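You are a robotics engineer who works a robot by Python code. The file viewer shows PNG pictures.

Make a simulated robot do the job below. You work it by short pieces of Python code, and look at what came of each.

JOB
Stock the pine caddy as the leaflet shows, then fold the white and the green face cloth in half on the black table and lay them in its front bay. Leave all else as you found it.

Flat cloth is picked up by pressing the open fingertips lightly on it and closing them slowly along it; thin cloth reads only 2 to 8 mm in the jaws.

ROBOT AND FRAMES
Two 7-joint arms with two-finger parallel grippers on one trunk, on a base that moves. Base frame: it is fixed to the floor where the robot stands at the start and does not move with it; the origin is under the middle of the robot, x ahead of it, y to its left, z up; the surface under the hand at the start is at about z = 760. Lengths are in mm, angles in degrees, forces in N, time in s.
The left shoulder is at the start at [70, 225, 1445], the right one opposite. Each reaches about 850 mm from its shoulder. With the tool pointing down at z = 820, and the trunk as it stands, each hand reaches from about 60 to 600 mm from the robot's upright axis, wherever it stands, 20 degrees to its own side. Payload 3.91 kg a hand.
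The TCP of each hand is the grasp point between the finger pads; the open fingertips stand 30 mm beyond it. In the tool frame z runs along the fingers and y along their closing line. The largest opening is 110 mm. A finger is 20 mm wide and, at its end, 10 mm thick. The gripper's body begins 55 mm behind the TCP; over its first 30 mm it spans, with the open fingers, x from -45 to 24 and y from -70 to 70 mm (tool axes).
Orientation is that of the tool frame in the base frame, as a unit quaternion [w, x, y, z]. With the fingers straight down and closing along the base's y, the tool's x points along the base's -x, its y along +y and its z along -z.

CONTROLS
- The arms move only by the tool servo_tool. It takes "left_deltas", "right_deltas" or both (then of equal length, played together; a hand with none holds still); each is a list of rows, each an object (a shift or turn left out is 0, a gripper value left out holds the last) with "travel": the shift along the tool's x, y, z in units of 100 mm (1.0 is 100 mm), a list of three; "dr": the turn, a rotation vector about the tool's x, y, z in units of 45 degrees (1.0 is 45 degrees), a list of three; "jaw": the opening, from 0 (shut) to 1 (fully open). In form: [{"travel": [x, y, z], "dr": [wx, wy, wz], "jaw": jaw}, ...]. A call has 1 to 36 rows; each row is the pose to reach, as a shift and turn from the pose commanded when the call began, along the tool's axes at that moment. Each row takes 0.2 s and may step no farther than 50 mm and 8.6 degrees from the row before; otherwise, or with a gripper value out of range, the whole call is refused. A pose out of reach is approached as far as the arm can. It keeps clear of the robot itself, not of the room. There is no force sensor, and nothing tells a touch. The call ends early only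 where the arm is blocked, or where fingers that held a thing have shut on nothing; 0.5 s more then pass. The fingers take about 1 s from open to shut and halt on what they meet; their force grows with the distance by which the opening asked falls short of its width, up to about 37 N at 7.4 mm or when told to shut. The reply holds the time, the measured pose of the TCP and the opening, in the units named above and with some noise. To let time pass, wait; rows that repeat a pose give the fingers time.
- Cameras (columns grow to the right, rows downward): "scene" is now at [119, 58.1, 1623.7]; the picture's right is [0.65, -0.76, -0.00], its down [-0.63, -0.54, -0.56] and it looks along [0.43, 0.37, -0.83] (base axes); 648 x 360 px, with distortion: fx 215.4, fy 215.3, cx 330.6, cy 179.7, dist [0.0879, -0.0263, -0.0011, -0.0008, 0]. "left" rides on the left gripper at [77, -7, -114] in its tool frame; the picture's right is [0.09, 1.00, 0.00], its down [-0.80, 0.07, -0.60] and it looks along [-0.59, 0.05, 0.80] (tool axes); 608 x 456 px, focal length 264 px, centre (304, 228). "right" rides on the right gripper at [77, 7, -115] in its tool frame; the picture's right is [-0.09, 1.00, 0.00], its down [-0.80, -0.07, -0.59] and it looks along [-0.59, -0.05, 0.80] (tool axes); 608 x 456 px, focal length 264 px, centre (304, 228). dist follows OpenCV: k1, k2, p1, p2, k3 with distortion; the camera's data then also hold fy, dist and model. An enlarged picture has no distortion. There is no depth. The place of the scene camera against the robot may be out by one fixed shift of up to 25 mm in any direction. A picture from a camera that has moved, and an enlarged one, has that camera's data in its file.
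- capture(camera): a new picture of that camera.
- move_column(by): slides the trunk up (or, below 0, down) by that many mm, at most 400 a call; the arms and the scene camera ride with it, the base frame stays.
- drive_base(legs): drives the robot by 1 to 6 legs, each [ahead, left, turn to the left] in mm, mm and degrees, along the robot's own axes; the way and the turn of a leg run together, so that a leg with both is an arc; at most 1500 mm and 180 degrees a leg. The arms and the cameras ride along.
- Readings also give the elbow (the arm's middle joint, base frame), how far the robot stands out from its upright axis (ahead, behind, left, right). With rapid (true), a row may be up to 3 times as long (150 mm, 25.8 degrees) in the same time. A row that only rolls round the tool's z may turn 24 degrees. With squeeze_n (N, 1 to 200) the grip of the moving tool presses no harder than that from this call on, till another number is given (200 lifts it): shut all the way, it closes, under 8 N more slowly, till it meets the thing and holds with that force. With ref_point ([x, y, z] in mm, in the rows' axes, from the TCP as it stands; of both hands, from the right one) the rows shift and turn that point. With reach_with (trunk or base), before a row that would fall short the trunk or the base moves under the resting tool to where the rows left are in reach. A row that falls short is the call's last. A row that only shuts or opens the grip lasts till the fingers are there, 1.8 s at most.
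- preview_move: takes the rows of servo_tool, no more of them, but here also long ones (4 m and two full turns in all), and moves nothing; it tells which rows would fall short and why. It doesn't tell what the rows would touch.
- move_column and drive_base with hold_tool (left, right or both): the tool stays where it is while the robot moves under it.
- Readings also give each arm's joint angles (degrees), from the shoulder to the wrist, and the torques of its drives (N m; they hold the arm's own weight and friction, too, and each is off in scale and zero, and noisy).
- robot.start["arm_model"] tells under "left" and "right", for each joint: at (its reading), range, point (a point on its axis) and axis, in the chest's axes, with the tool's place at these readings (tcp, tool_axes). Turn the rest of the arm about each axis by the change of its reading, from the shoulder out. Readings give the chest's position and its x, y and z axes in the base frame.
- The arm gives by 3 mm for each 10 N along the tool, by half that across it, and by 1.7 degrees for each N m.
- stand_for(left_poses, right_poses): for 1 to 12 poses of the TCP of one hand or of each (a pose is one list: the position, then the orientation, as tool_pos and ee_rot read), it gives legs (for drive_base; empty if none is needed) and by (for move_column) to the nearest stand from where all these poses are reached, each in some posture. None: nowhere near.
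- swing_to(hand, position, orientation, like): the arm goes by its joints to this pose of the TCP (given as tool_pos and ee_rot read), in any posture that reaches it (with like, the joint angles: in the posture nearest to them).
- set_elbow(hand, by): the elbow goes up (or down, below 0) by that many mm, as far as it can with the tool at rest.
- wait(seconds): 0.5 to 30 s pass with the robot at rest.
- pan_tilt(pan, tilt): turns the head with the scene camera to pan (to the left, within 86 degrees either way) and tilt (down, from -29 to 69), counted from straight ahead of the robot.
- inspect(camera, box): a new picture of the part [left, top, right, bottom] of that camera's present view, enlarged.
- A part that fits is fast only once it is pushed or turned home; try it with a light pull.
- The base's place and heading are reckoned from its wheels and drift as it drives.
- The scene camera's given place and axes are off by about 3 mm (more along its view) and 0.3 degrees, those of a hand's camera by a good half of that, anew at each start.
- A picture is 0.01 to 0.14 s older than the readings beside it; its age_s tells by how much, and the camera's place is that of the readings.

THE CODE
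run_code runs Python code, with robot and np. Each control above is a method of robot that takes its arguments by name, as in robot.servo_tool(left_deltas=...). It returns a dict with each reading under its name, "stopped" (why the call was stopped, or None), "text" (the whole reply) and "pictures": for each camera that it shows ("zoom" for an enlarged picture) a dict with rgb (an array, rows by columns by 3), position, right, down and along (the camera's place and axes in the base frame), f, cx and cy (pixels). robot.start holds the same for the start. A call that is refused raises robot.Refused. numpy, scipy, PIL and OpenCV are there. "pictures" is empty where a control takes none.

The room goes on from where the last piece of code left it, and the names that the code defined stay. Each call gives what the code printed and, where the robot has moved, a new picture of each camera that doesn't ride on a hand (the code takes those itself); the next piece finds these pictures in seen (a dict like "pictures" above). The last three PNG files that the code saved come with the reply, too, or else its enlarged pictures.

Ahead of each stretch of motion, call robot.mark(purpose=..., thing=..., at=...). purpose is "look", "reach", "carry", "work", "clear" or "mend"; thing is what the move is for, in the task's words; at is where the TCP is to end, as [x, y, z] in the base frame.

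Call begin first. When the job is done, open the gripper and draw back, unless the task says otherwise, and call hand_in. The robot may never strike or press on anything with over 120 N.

Request:
begin()

```text
The code runs in /workdir/runs/start0.
time_s: 0.0
left_tool_pos: [402.0, 389.0, 972.5]
left_ee_rot: [-0.001, 0.001, 1.0, 0.0]
left_opening: 110.0
left_joint angles: [-2.0, -1.5, 27.3, 98.8, -3.5, -96.2, -23.9]
left_joint torques: [4.98, 4.0, -0.35, 12.04, 0.07, -0.02, 0.03]
left_elbow: [77.0, 227.0, 1144.0]
right_tool_pos: [374.0, 39.2, 1038.3]
right_ee_rot: [0.0, -0.001, 1.0, -0.001]
right_opening: 110.0
right_joint angles: [4.1, -3.6, -40.9, 100.8, -0.4, -106.1, 41.4]
right_joint torques: [7.46, -6.77, -0.34, 8.23, 0.01, -0.11, -0.02]
right_elbow: [106.0, -193.0, 1148.0]
trunk travel left (down, up): [-940.0, 0.0]
robot x, y, heading: [4.7, -0.8, 0.1]
stands out: [450.0, 260.0, 460.0, 290.0]
chest position: [3.8, 1.8, 1444.8]
chest axes: [[1.0, 0.0, -0.0026], [0.0, 1.0, -0.0013], [0.0026, 0.0013, 1.0]]
head pan, tilt: [40.9, 55.6]
at 0 s; pictures: scene
```

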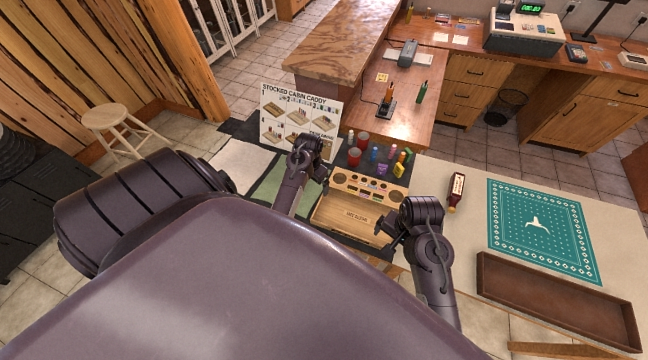

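```python
from PIL import Image
import cv2
print(robot.start.keys())
print(robot.start['arm_model'])
def save(p,name,scale=1):
    im=Image.fromarray(p['rgb'].astype(np.uint8))
    if scale!=1: im=im.resize((int(im.width*scale),int(im.height*scale)),Image.LANCZOS)
    im.save(name)
r=robot.inspect(camera='scene',box=[250,75,355,170]); z1=r['pictures']['zoom']; print({k:v for k,v in z1.items() if k!='rgb'}, z1['rgb'].shape)
save(z1,'a.png')
r=robot.inspect(camera='scene',box=[300,115,430,255]); z2=r['pictures']['zoom']; save(z2,'b.png')
r=robot.capture(camera='left'); L0=r['pictures']['left']; save(L0,'c.png',1.5)
print(r['text'])
```

```text
dict_keys(['stopped', 'text', 'time_s', 'left_tool_pos', 'left_ee_rot', 'left_opening', 'left_joint angles', 'left_joint torques', 'left_elbow', 'right_tool_pos', 'right_ee_rot', 'right_opening', 'right_joint angles', 'right_joint torques', 'right_elbow', 'trunk travel left (down, up)', 'robot x, y, heading', 'stands out', 'chest position', 'chest axes', 'head pan, tilt', 'pictures', 'arm_model'])
{'left': {'at': [-2.01, -1.45, 27.26, 98.78, -3.49, -96.22, -23.92], 'range': [[-66.0, 170.0], [-23.0, 147.0], [-147.0, 147.0], [2.0, 144.0], [-84.0, 84.0], [-115.0, 115.0], [-172.0, 172.0]], 'point': [[66.2, 153.2, 0.6], [66.2, 223.2, 0.7], [63.3, 221.0, -89.3], [74.2, 225.1, -299.9], [327.9, 356.0, -287.6], [396.0, 386.1, -279.1], [396.3, 386.3, -334.1]], 'axis': [[0.0, -1.0, -0.0013], [0.9995, 0.0, -0.0325], [0.0325, 0.0241, 0.9992], [0.4585, -0.8887, 0.0065], [-0.1034, -0.0461, 0.9936], [0.4039, -0.9148, -0.0004], [-0.0043, -0.0023, 1.0]], 'slides': [False, False, False, False, False, False, False], 'tcp': [396.9, 386.6, -469.1], 'tool_axes': [[-1.0, 0.0017, -0.0043], [0.0017, 1.0, 0.0023], [0.0043, 0.0023, -1.0]]}, 'right': {'at': [4.06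, -3.56, -40.95, 100.82, -0.39, -106.08, 41.4], 'range': [[-66.0, 170.0], [-23.0, 147.0], [-147.0, 147.0], [2.0, 144.0], [-84.0, 84.0], [-115.0, 115.0], [-172.0, 172.0]], 'point': [[66.2, -156.8, 0.2], [66.2, -226.8, 0.1], [72.8, -221.1, -89.5], [103.2, -194.8, -296.6], [313.6, -11.4, -235.4], [367.5, 36.3, -214.3], [367.8, 36.4, -269.3]], 'axis': [[0.0, -1.0, -0.0013], [-0.9973, 0.0001, -0.0735], [0.0733, 0.0633, -0.9953], [0.6571, -0.7538, 0.0005], [0.2128, 0.1849, -0.9594], [0.662, -0.7495, 0.0024], [0.0054, 0.0016, -1.0]], 'slides': [False, False, False, False, False, False, False], 'tcp': [368.5, 36.6, -404.3], 'tool_axes': [[-1.0, -0.0009, -0.0054], [-0.0009, 1.0, 0.0016], [0.0054, 0.0016, -1.0]]}}
{'position': array([ 119. ,   58.1, 1623.7]), 'right': array([ 0.6543, -0.7562, -0.0008]), 'down': array([-0.6253, -0.5405, -0.563 ]), 'along': array([ 0.4253,  0.3688, -0.8265]), 'f': 832.0, 'cx': 430.5, 'cy': 396.0, 'age_s': 0.018} (359, 648, 3)
taken
at 0 s; pictures: a.png, b.png, c.png
```

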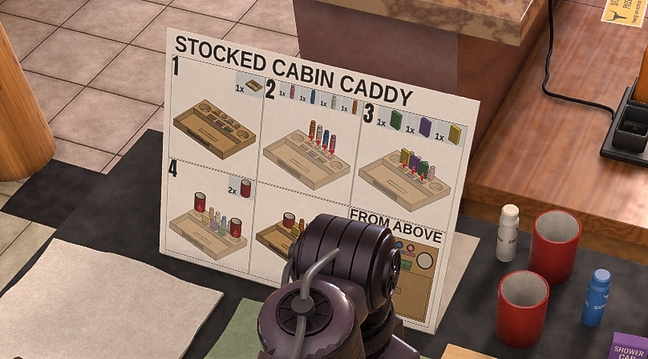

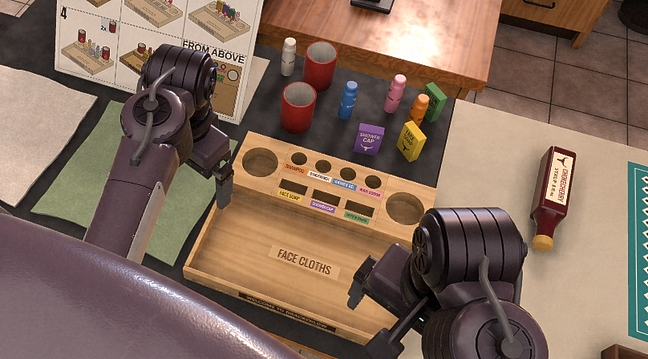

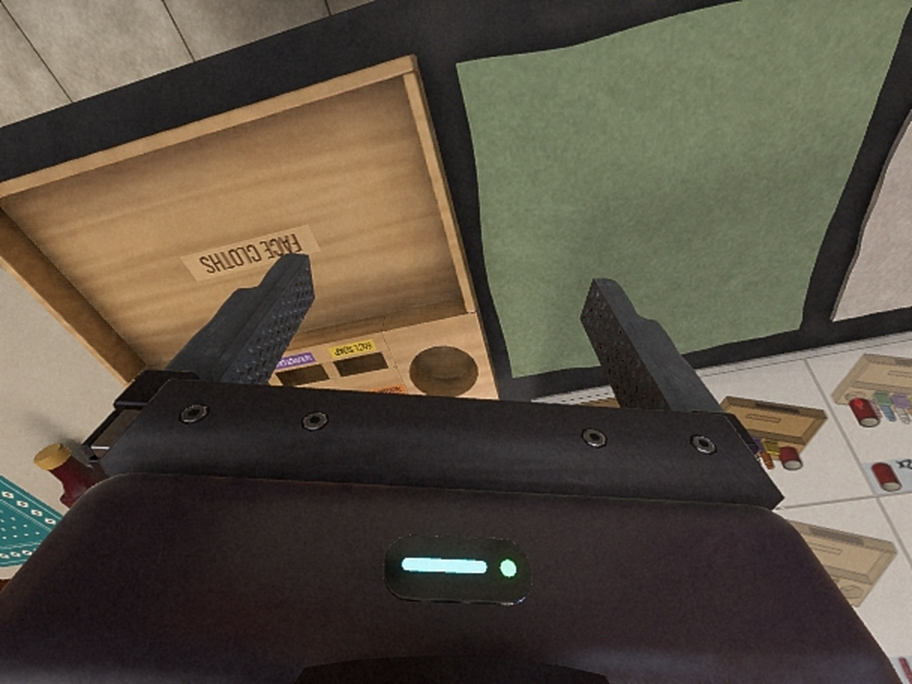

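```python
def zoom(box,name=None,cam='scene',scale=1):
    r=robot.inspect(camera=cam,box=box); z=r['pictures']['zoom']
    if name: save(z,name,scale)
    return z
z=zoom([270,85,345,127],'a.png',scale=2)
z=zoom([258,112,345,165],'b.png',scale=2)
z=zoom([330,125,425,185],'c.png',scale=2)
```

```text
at 0 s; pictures: a.png, b.png, c.png
```

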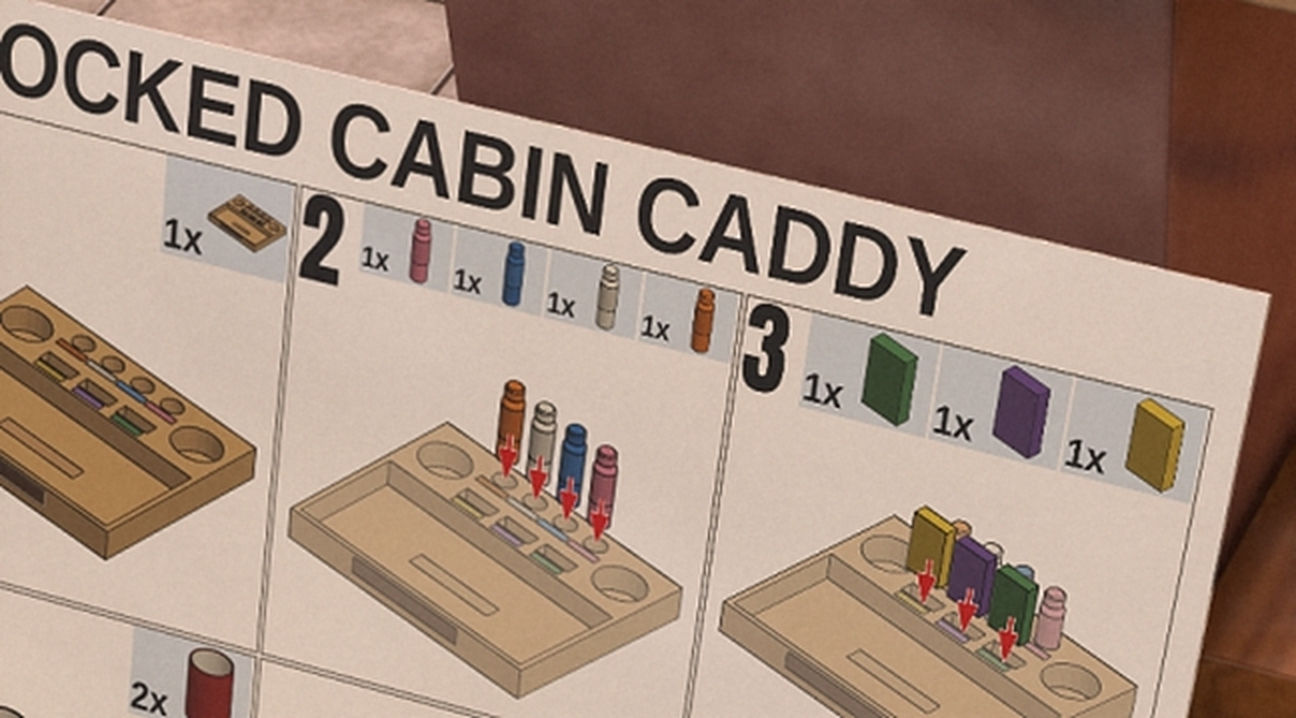

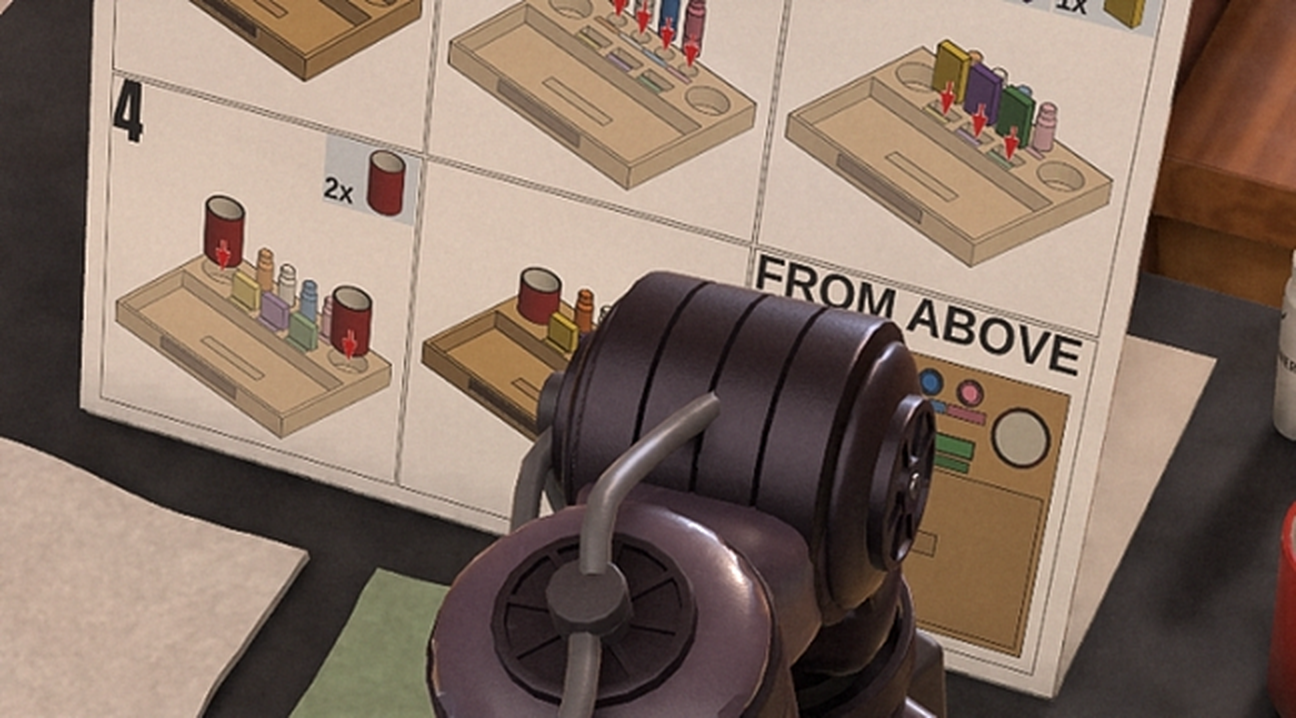

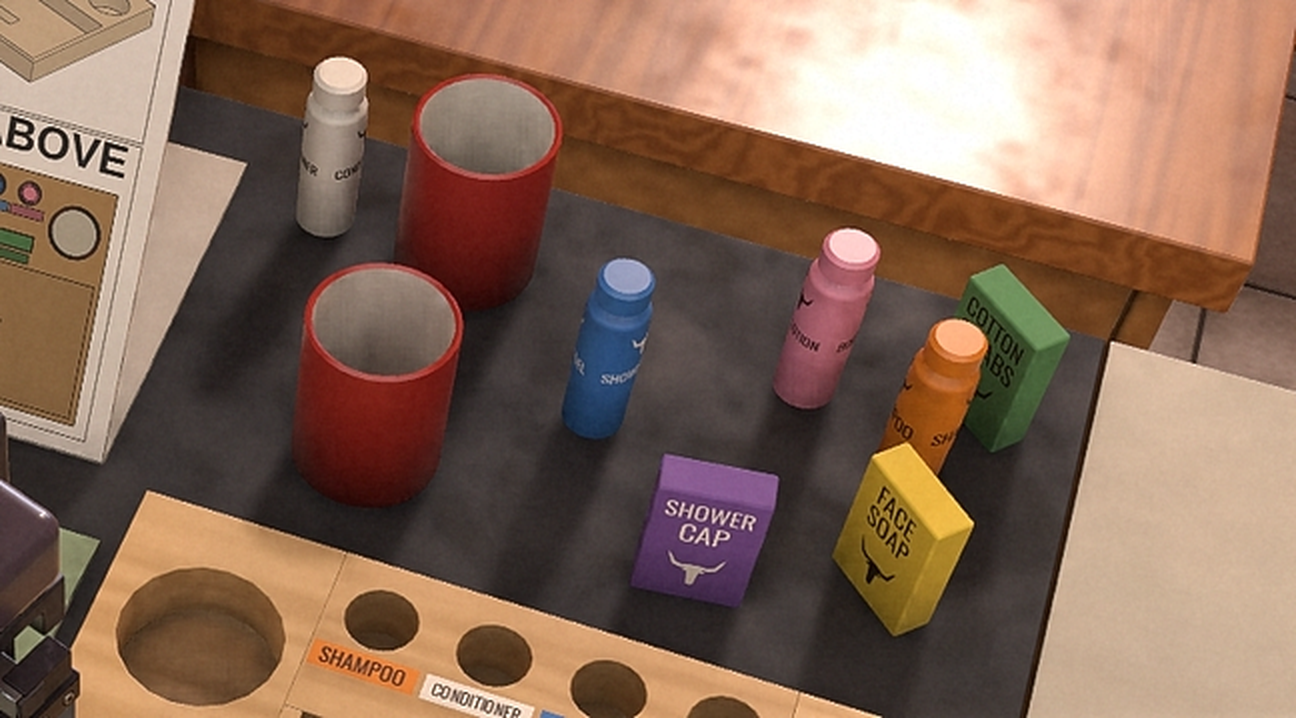

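```python
z=zoom([320,160,420,215],'a.png',scale=2)
z=zoom([200,125,320,215],'b.png',scale=2)
r=robot.capture(camera='right'); R0=r['pictures']['right']; save(R0,'c.png',1.5)
S0=robot.start['pictures']['scene']
print({k:v for k,v in S0.items() if k!='rgb'})
print({k:v for k,v in R0.items() if k!='rgb'})
print({k:v for k,v in L0.items() if k!='rgb'})
```

```text
{'position': array([ 119. ,   58.1, 1623.7]), 'right': array([ 0.6543, -0.7562, -0.0008]), 'down': array([-0.6253, -0.5405, -0.563 ]), 'along': array([ 0.4253,  0.3688, -0.8265]), 'f': 215.4, 'cx': 330.6, 'cy': 179.7, 'fy': 215.3, 'dist': array([ 0.0879, -0.0263, -0.0011, -0.0008,  0.    ]), 'model': 'radial', 'age_s': 0.018}
{'position': array([ 296.6,   45.5, 1152.6]), 'right': array([ 0.0873,  0.9962, -0.0013]), 'down': array([ 0.8004, -0.0694,  0.5954]), 'along': array([ 0.593 , -0.053 , -0.8034]), 'f': 263.5, 'cx': 304.0, 'cy': 228.0, 'age_s': 0.046}
{'position': array([ 326.3,  381. , 1086.5]), 'right': array([-8.610e-02,  9.963e-01, -7.000e-04]), 'down': array([0.8013, 0.0696, 0.5941]), 'along': array([ 0.592 ,  0.0506, -0.8044]), 'f': 263.5, 'cx': 304.0, 'cy': 228.0, 'age_s': 0.043}
at 0 s; pictures: a.png, b.png, c.png
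```

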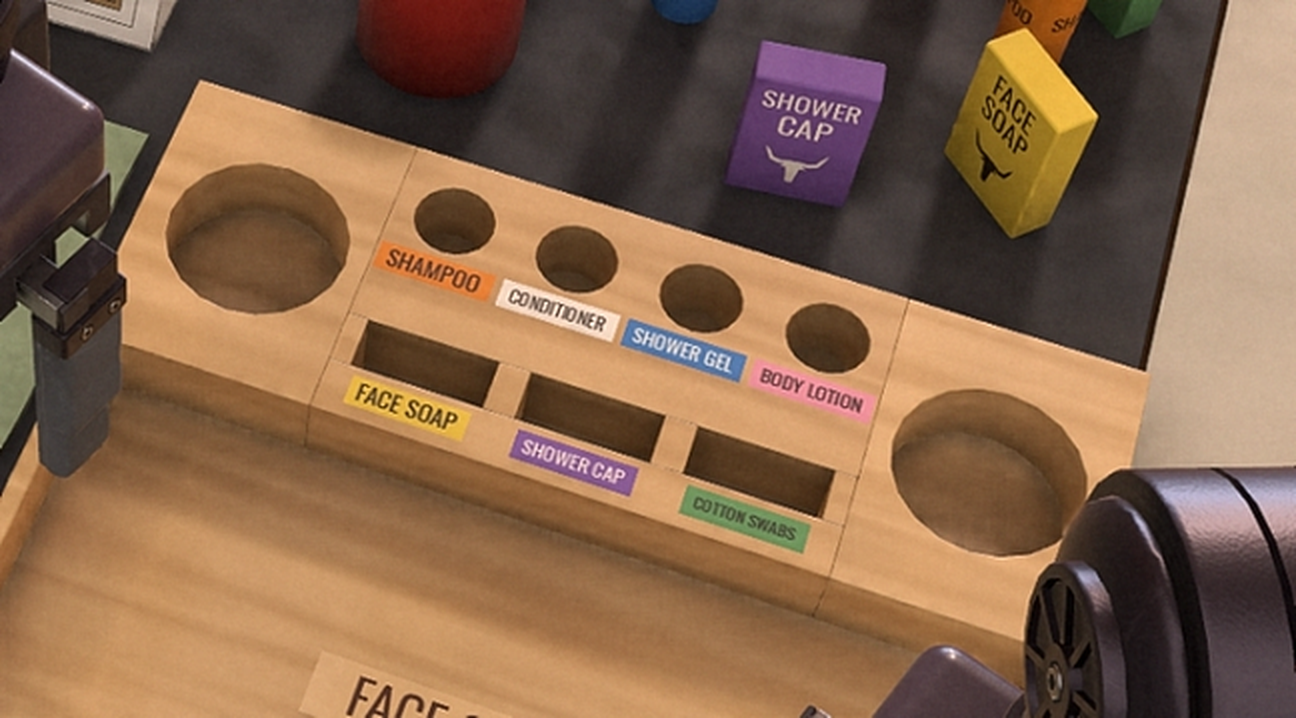

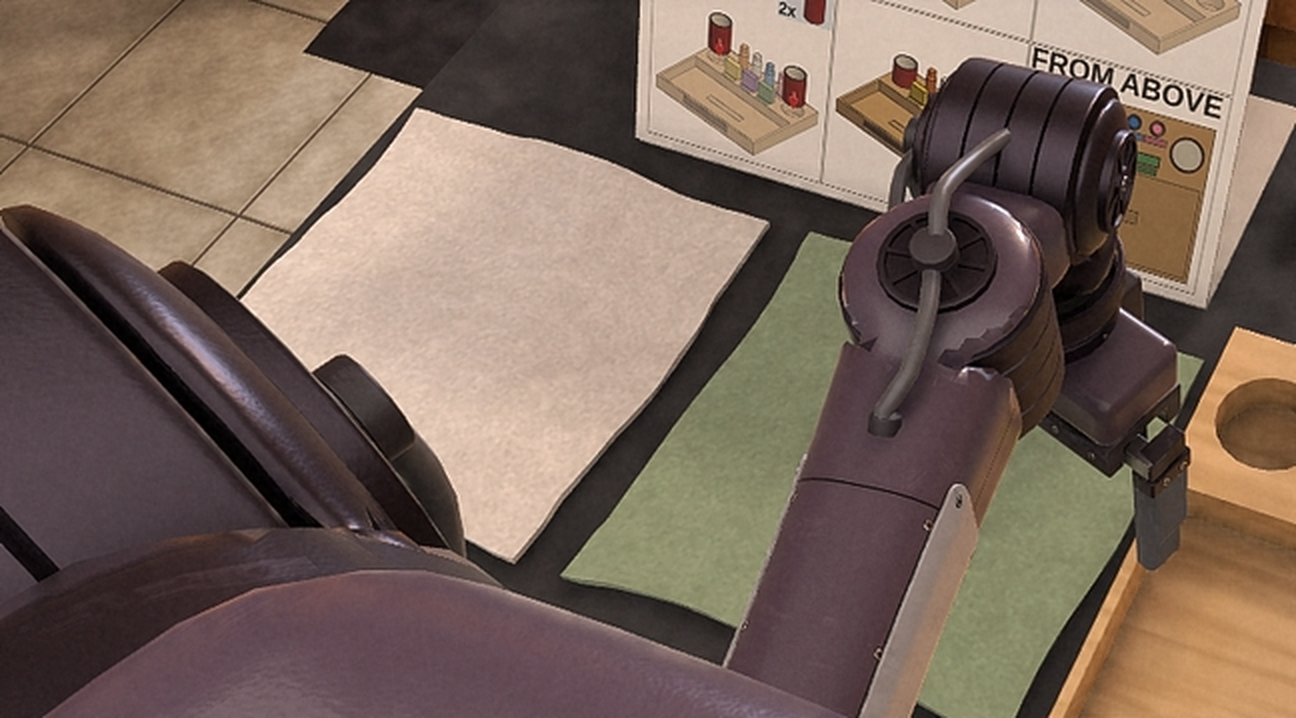

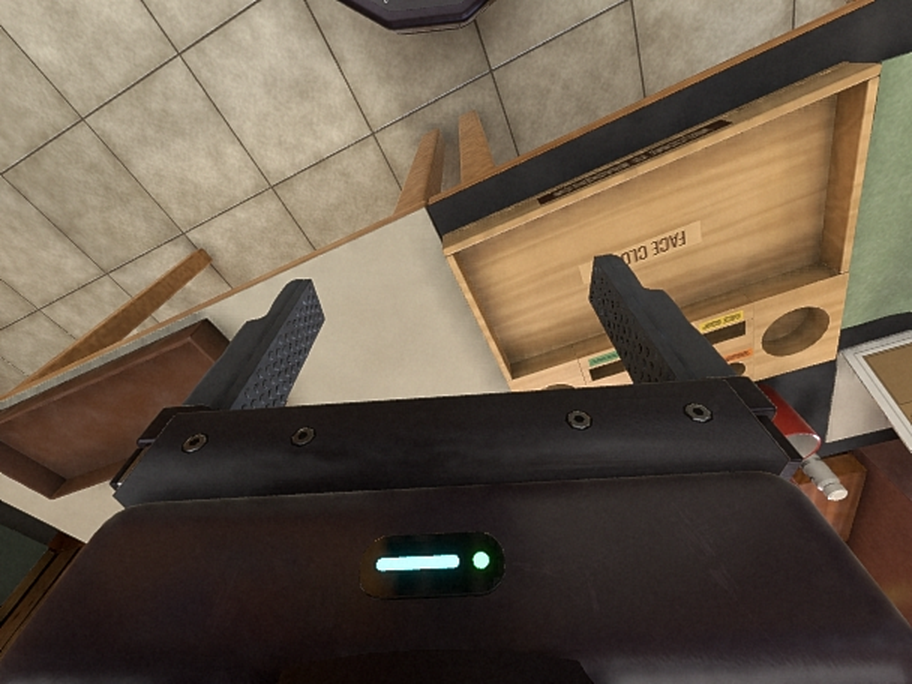

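```python
from scipy.spatial.transform import Rotation as Rot
from scipy.optimize import least_squares
from PIL import ImageDraw
np.set_printoptions(precision=2,suppress=True,linewidth=160)
def ray(p,u,v):
    x=(u-p['cx'])/p['f']; y=(v-p['cy'])/p.get('fy',p['f'])
    if 'dist' in p and p['dist'] is not None and np.any(p['dist']):
        q=cv2.undistortPoints(np.array([[[x,y]]],float),np.eye(3),np.array(p['dist'],float))[0,0]; x,y=q
    d=p['right']*x+p['down']*y+p['along']; return d/np.linalg.norm(d)
def onz(p,u,v,z):
    d=ray(p,u,v); o=np.array(p['position'],float); return o+d*(z-o[2])/d[2]
def proj(p,P):
    P=np.asarray(P,float)-p['position']
    zc=P@p['along']; x=(P@p['right'])/zc; y=(P@p['down'])/zc
    if 'dist' in p and p['dist'] is not None and np.any(p['dist']):
        k1,k2,p1,p2,k3=p['dist']; r2=x*x+y*y; s=1+k1*r2+k2*r2**2+k3*r2**3
        x,y=x*s+2*p1*x*y+p2*(r2+2*x*x), y*s+p1*(r2+2*y*y)+2*p2*x*y
    return np.stack([p['cx']+p['f']*x,p['cy']+p.get('fy',p['f'])*y],-1)
def tri(obs):
    A=np.zeros((3,3)); b=np.zeros(3)
    for p,u,v in obs:
        d=ray(p,u,v); M=np.eye(3)-np.outer(d,d); A+=M; b+=M@p['position']
    X=np.linalg.solve(A,b)
    return X,[float(np.linalg.norm(np.cross(X-p['position'],ray(p,u,v)))) for p,u,v in obs]
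def ortho(p,z,xr,yr,s=2,name=None,grid=50):
    # x up, y left
    xs=np.arange(xr[1],xr[0],-1/s); ys=np.arange(yr[1],yr[0],-1/s)
    X,Y=np.meshgrid(xs,ys,indexing='ij'); P=np.stack([X,Y,np.full_like(X,z)],-1)
    uv=proj(p,P).astype(np.float32)
    img=cv2.remap(p['rgb'].astype(np.uint8),uv[...,0],uv[...,1],cv2.INTER_CUBIC)
    im=Image.fromarray(img); d=ImageDraw.Draw(im)
    if grid:
        for x in np.arange(np.ceil(xr[0]/grid)*grid,xr[1],grid):
            r=(xr[1]-x)*s; d.line([0,r,im.width,r],fill=(0,255,255),width=1); d.text((2,r+1),str(int(x)),fill=(255,255,0))
        for y in np.arange(np.ceil(yr[0]/grid)*grid,yr[1],grid):
            c=(yr[1]-y)*s; d.line([c,0,c,im.height],fill=(0,255,255),width=1); d.text((c+2,2),str(int(y)),fill=(255,255,0))
    if name: im.save(name)
    return im
Zall=zoom([200,100,440,250])
ortho(Zall,760,(150,950),(-100,1100),1.1,'a.png',100)
ZL=zoom([150,0,400,300],'b.png','left',2)
ZR=zoom([280,20,608,290],'c.png','right',2)
for z in (ZL,ZR): print({k:v for k,v in z.items() if k!='rgb'}, z['rgb'].shape)
```

```text
{'position': array([ 326.3,  381. , 1086.5]), 'right': array([-0.09,  1.  , -0.  ]), 'down': array([0.8 , 0.07, 0.59]), 'along': array([ 0.59,  0.05, -0.8 ]), 'f': 400.5, 'cx': 348.1, 'cy': 346.6, 'age_s': 0.043} (456, 608, 3)
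{'position': array([ 296.6,   45.5, 1152.6]), 'right': array([ 0.09,  1.  , -0.  ]), 'down': array([ 0.8 , -0.07,  0.6 ]), 'along': array([ 0.59, -0.05, -0.8 ]), 'f': 445.0, 'cx': 94.6, 'cy': 351.3, 'age_s': 0.046} (456, 608, 3)
at 0 s; pictures: a.png, b.png, c.png
```

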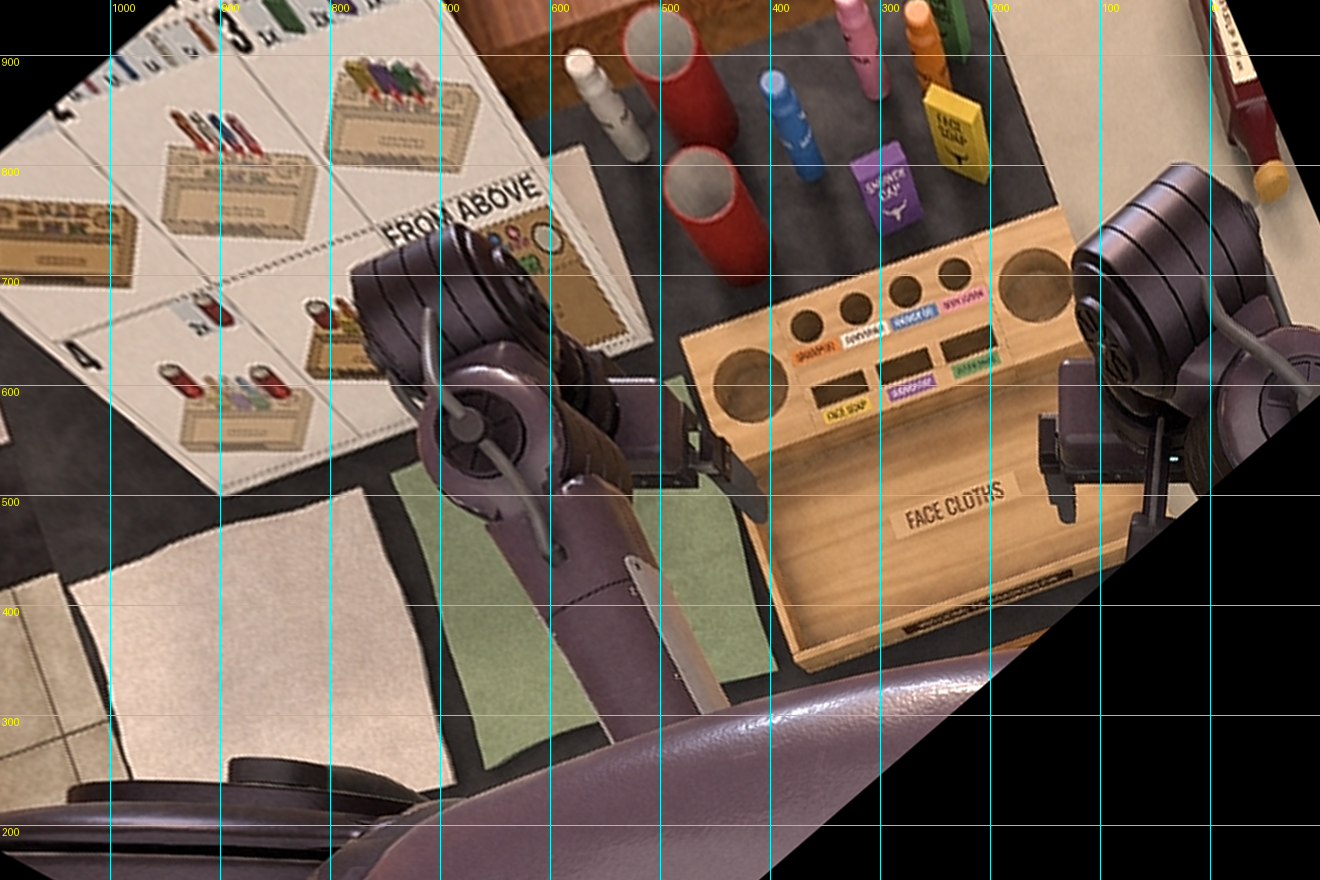

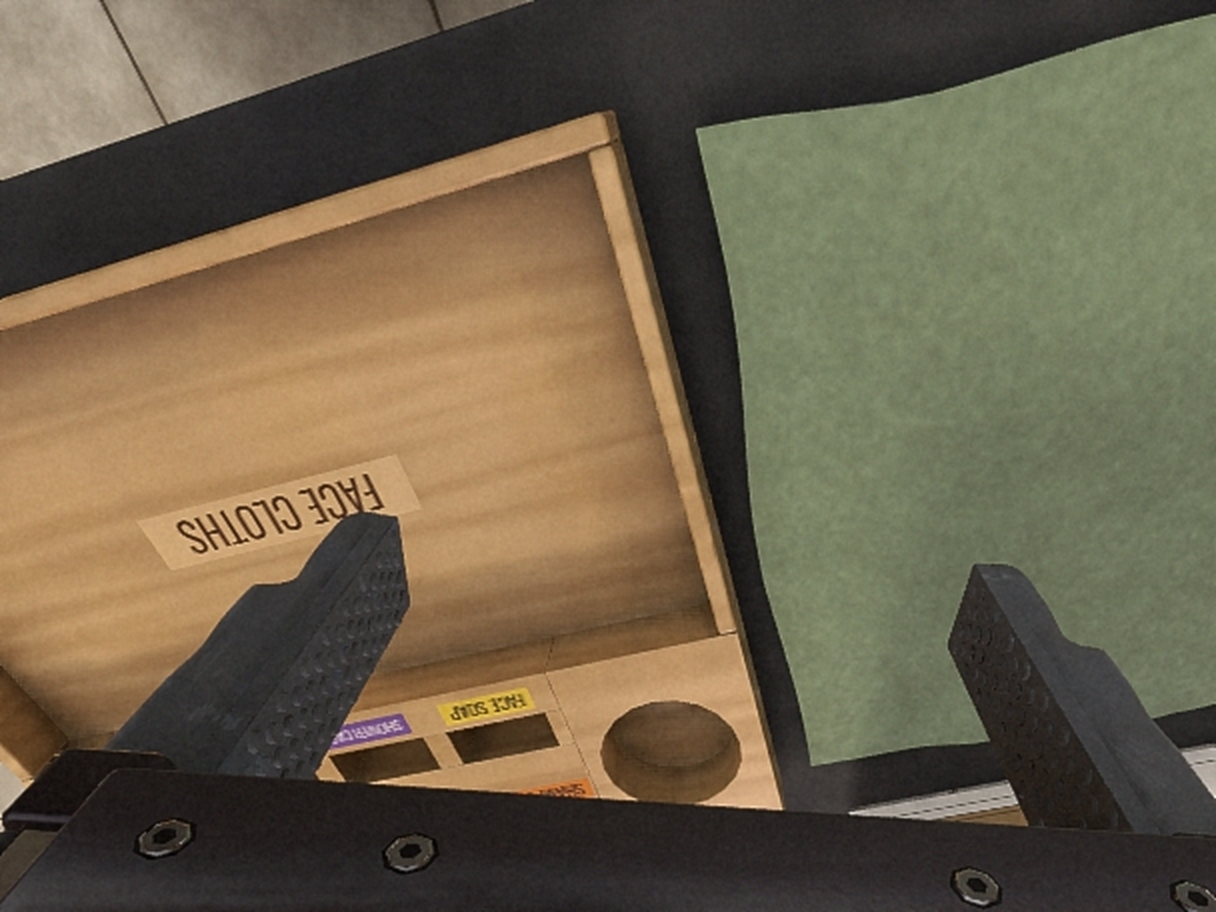

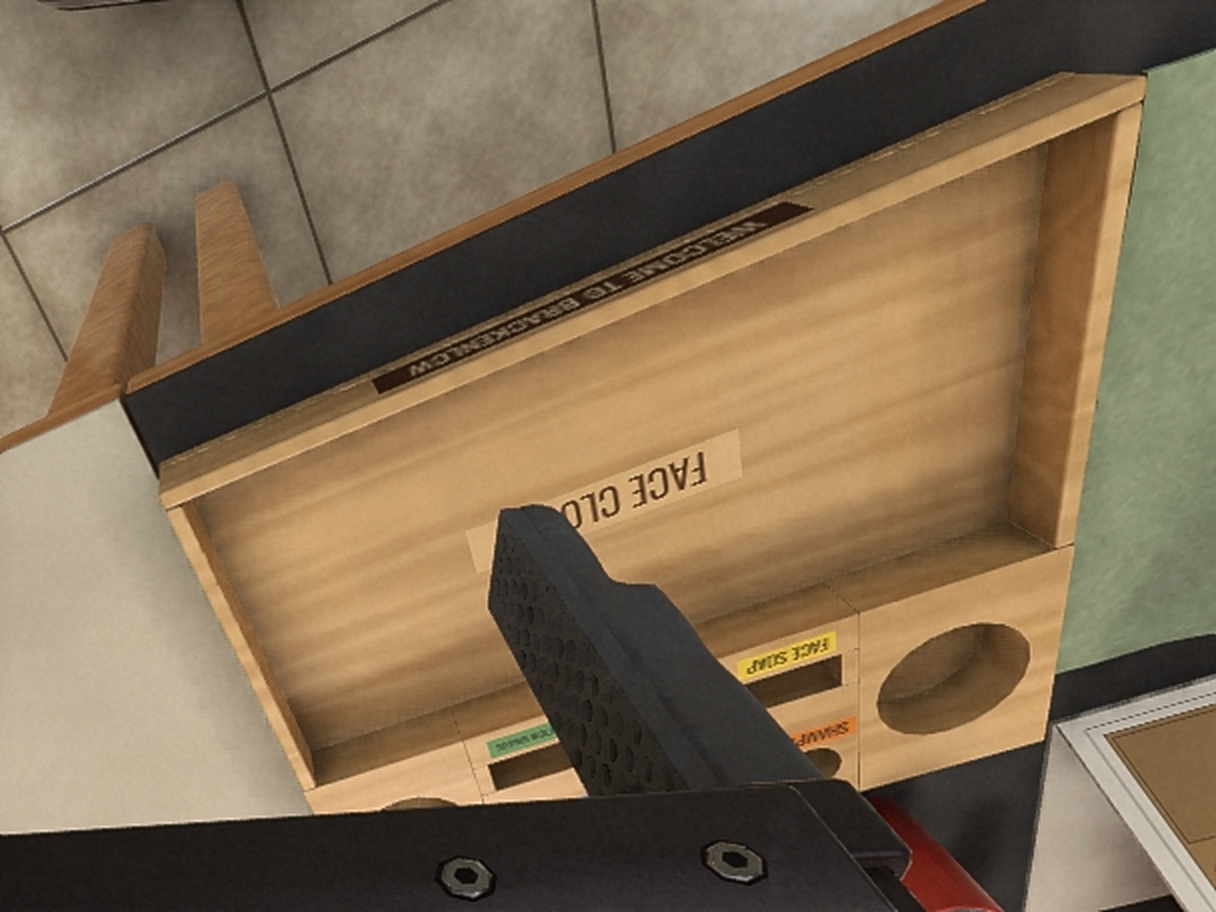

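```python
A1=zoom([225,215,335,275],'a.png','left',2)
A2=zoom([455,190,565,262],'b.png','right',2)
A3=zoom([320,165,385,205],'c.png','scene',2)
for z in (A1,A2,A3): print(z['f'],z['cx'],z['cy'])
```

```text
1456.3 436.7 134.0
1456.3 -834.6 239.1
1935.2 128.2 132.1
at 0 s; pictures: a.png, b.png, c.png
```

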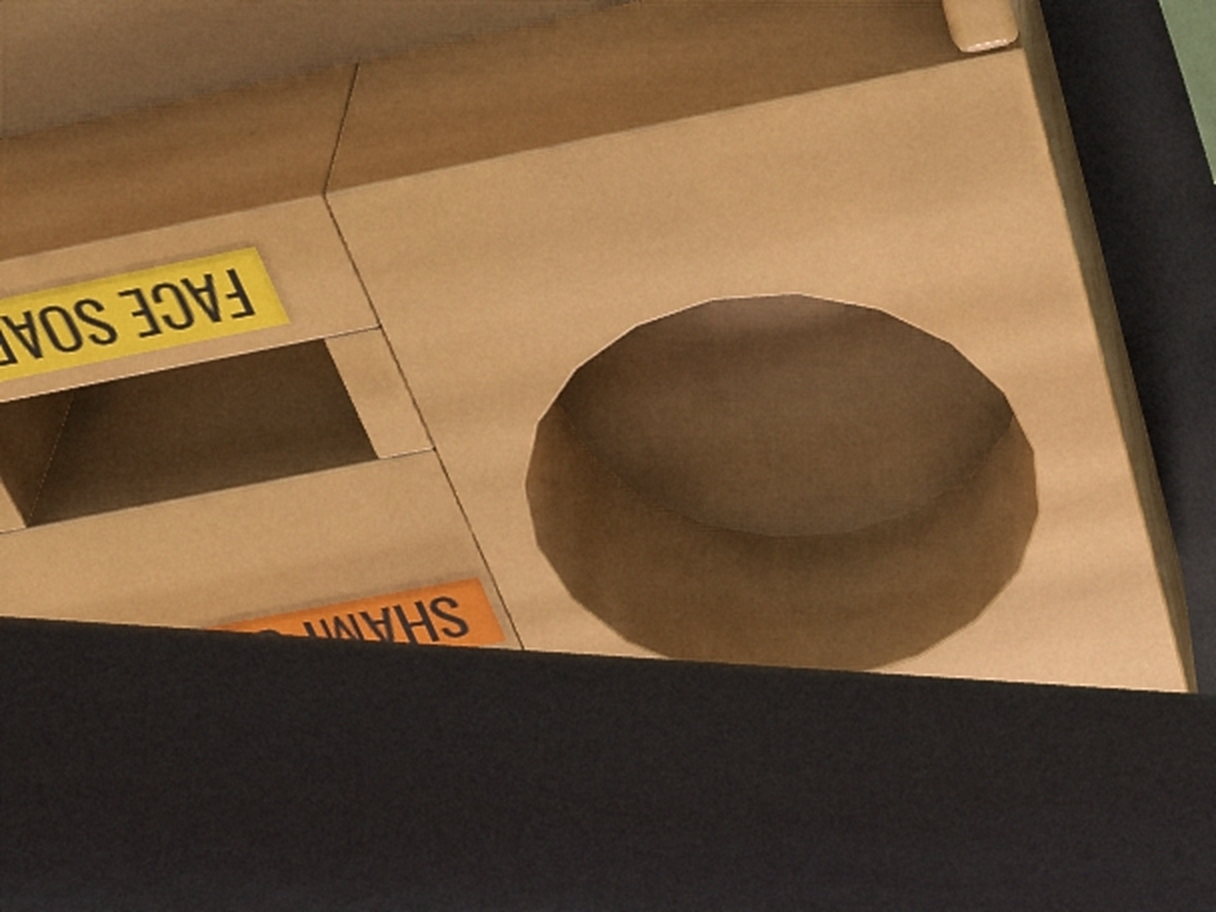

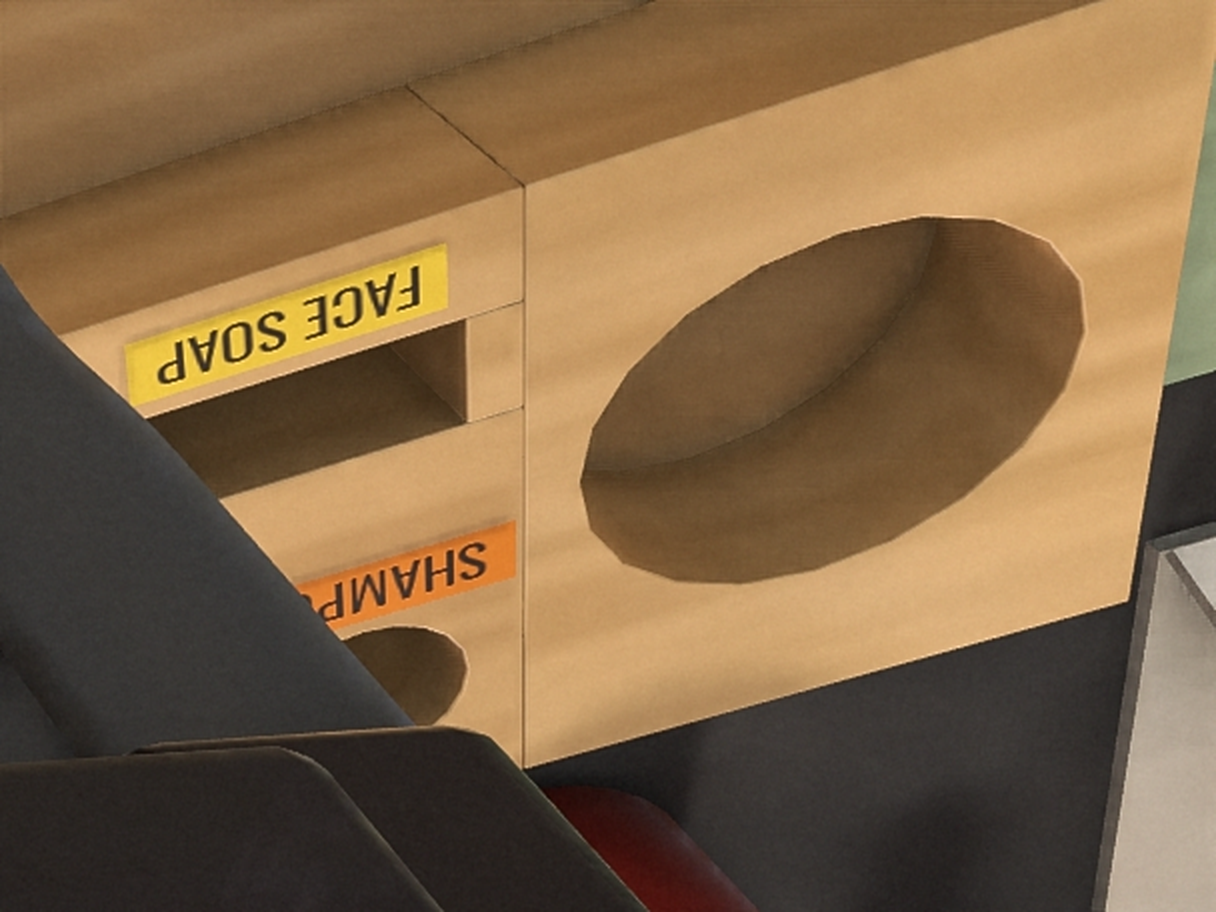

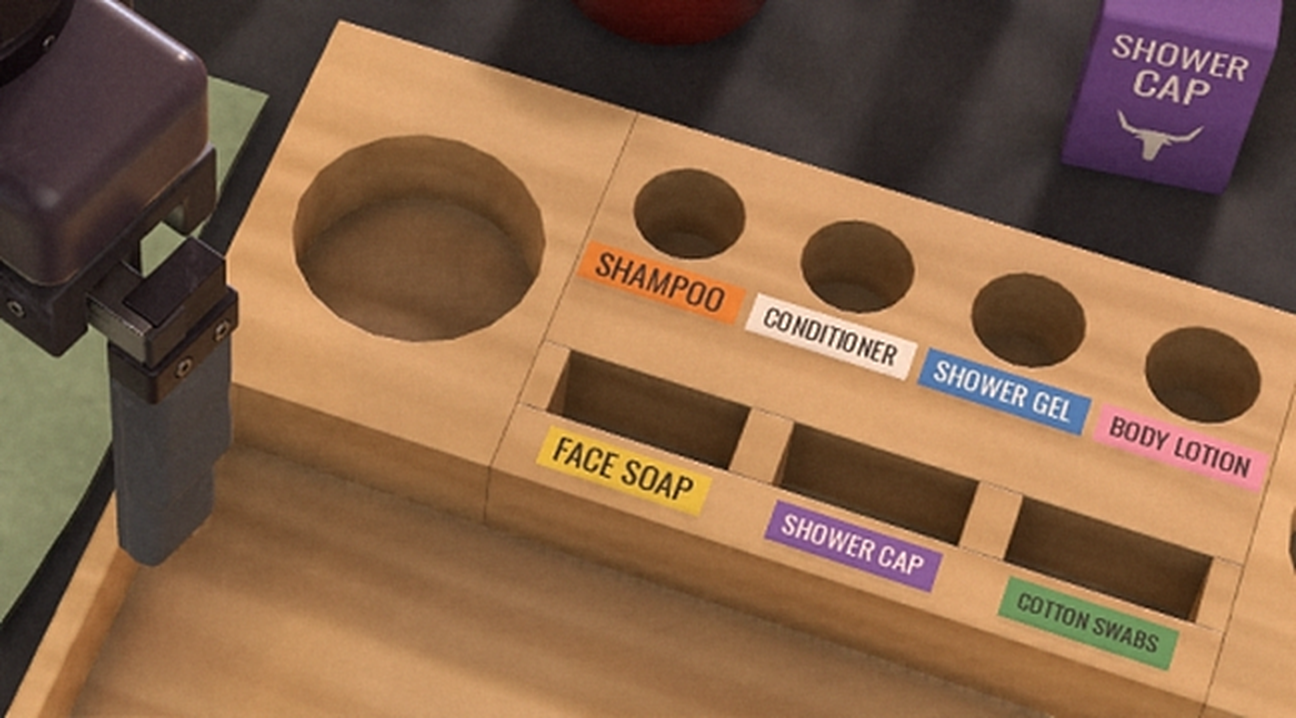

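```python
def o(p,u,v,s=2): return (p,u/s,v/s)
pts={
 'seam_top':[o(A1,325,193),o(A2,524,186),o(A3,491,465)],
 'seam_bot':[o(A1,358,64),o(A2,407,86),o(A3,484,523)],
 'slot_nl':[o(A1,326,338),o(A2,466,320),o(A3,546,411)],
 'slot_fl':[o(A1,379,459),o(A2,467,422),o(A3,570,349)],
 'slot_fr':[o(A1,26,527),None,o(A3,750,408)],
 'lab_nl':[o(A1,256,247),o(A2,446,243),o(A3,536,461)],
 'far_l':[None,o(A2,1129,601),o(A3,339,19)],
 'seam_far':[None,o(A2,524,768),o(A3,637,113)],
 'cloth_far':[o(ZL,811,766),None,o(A3,268,96)],
 'fc_nl':[o(ZL,396,455),o(ZR,737,430),None],
 'corner_nl':[o(ZL,608,111),o(ZR,1146,76),None],
}
for k,v in pts.items():
    if v[0] and v[1]:
        X,e=tri(v[:2]); s=''
        if v[2]:
            p,u,w=v[2]; d=ray(p,u,w); off=(X-p['position']); off=off-d*(off@d); s=f'scene offset {off}'
        print(k,X,np.round(e,1),s)
```

```text
seam_top [532.07 332.49 800.15] [0.4 0.4] scene offset [-1.39 -8.22 -3.53]
seam_bot [531.92 332.38 771.64] [0.4 0.4] scene offset [-1.38 -8.68 -3.57]
slot_nl [554.35 332.06 800.21] [0.5 0.5] scene offset [-0.55 -8.28 -3.14]
slot_fl [573.12 338.39 800.43] [0.3 0.3] scene offset [-0.09 -8.78 -3.14]
lab_nl [540.17 324.1  801.07] [0.4 0.4] scene offset [-1.05 -8.62 -3.43]
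fc_nl [451.26 270.35 770.83] [0.7 0.7] 
corner_nl [331.58 355.26 797.27] [0.8 0.8]
at 0 s; pictures: none, as the robot has not moved
```

```python
B1=zoom([230,180,400,275],'a.png','scene',2)
B2=zoom([100,0,500,300],'b.png','right',2)
B3=zoom([280,0,608,260],'c.png','left',2)
```

```text
at 0 s; pictures: a.png, b.png, c.png
```

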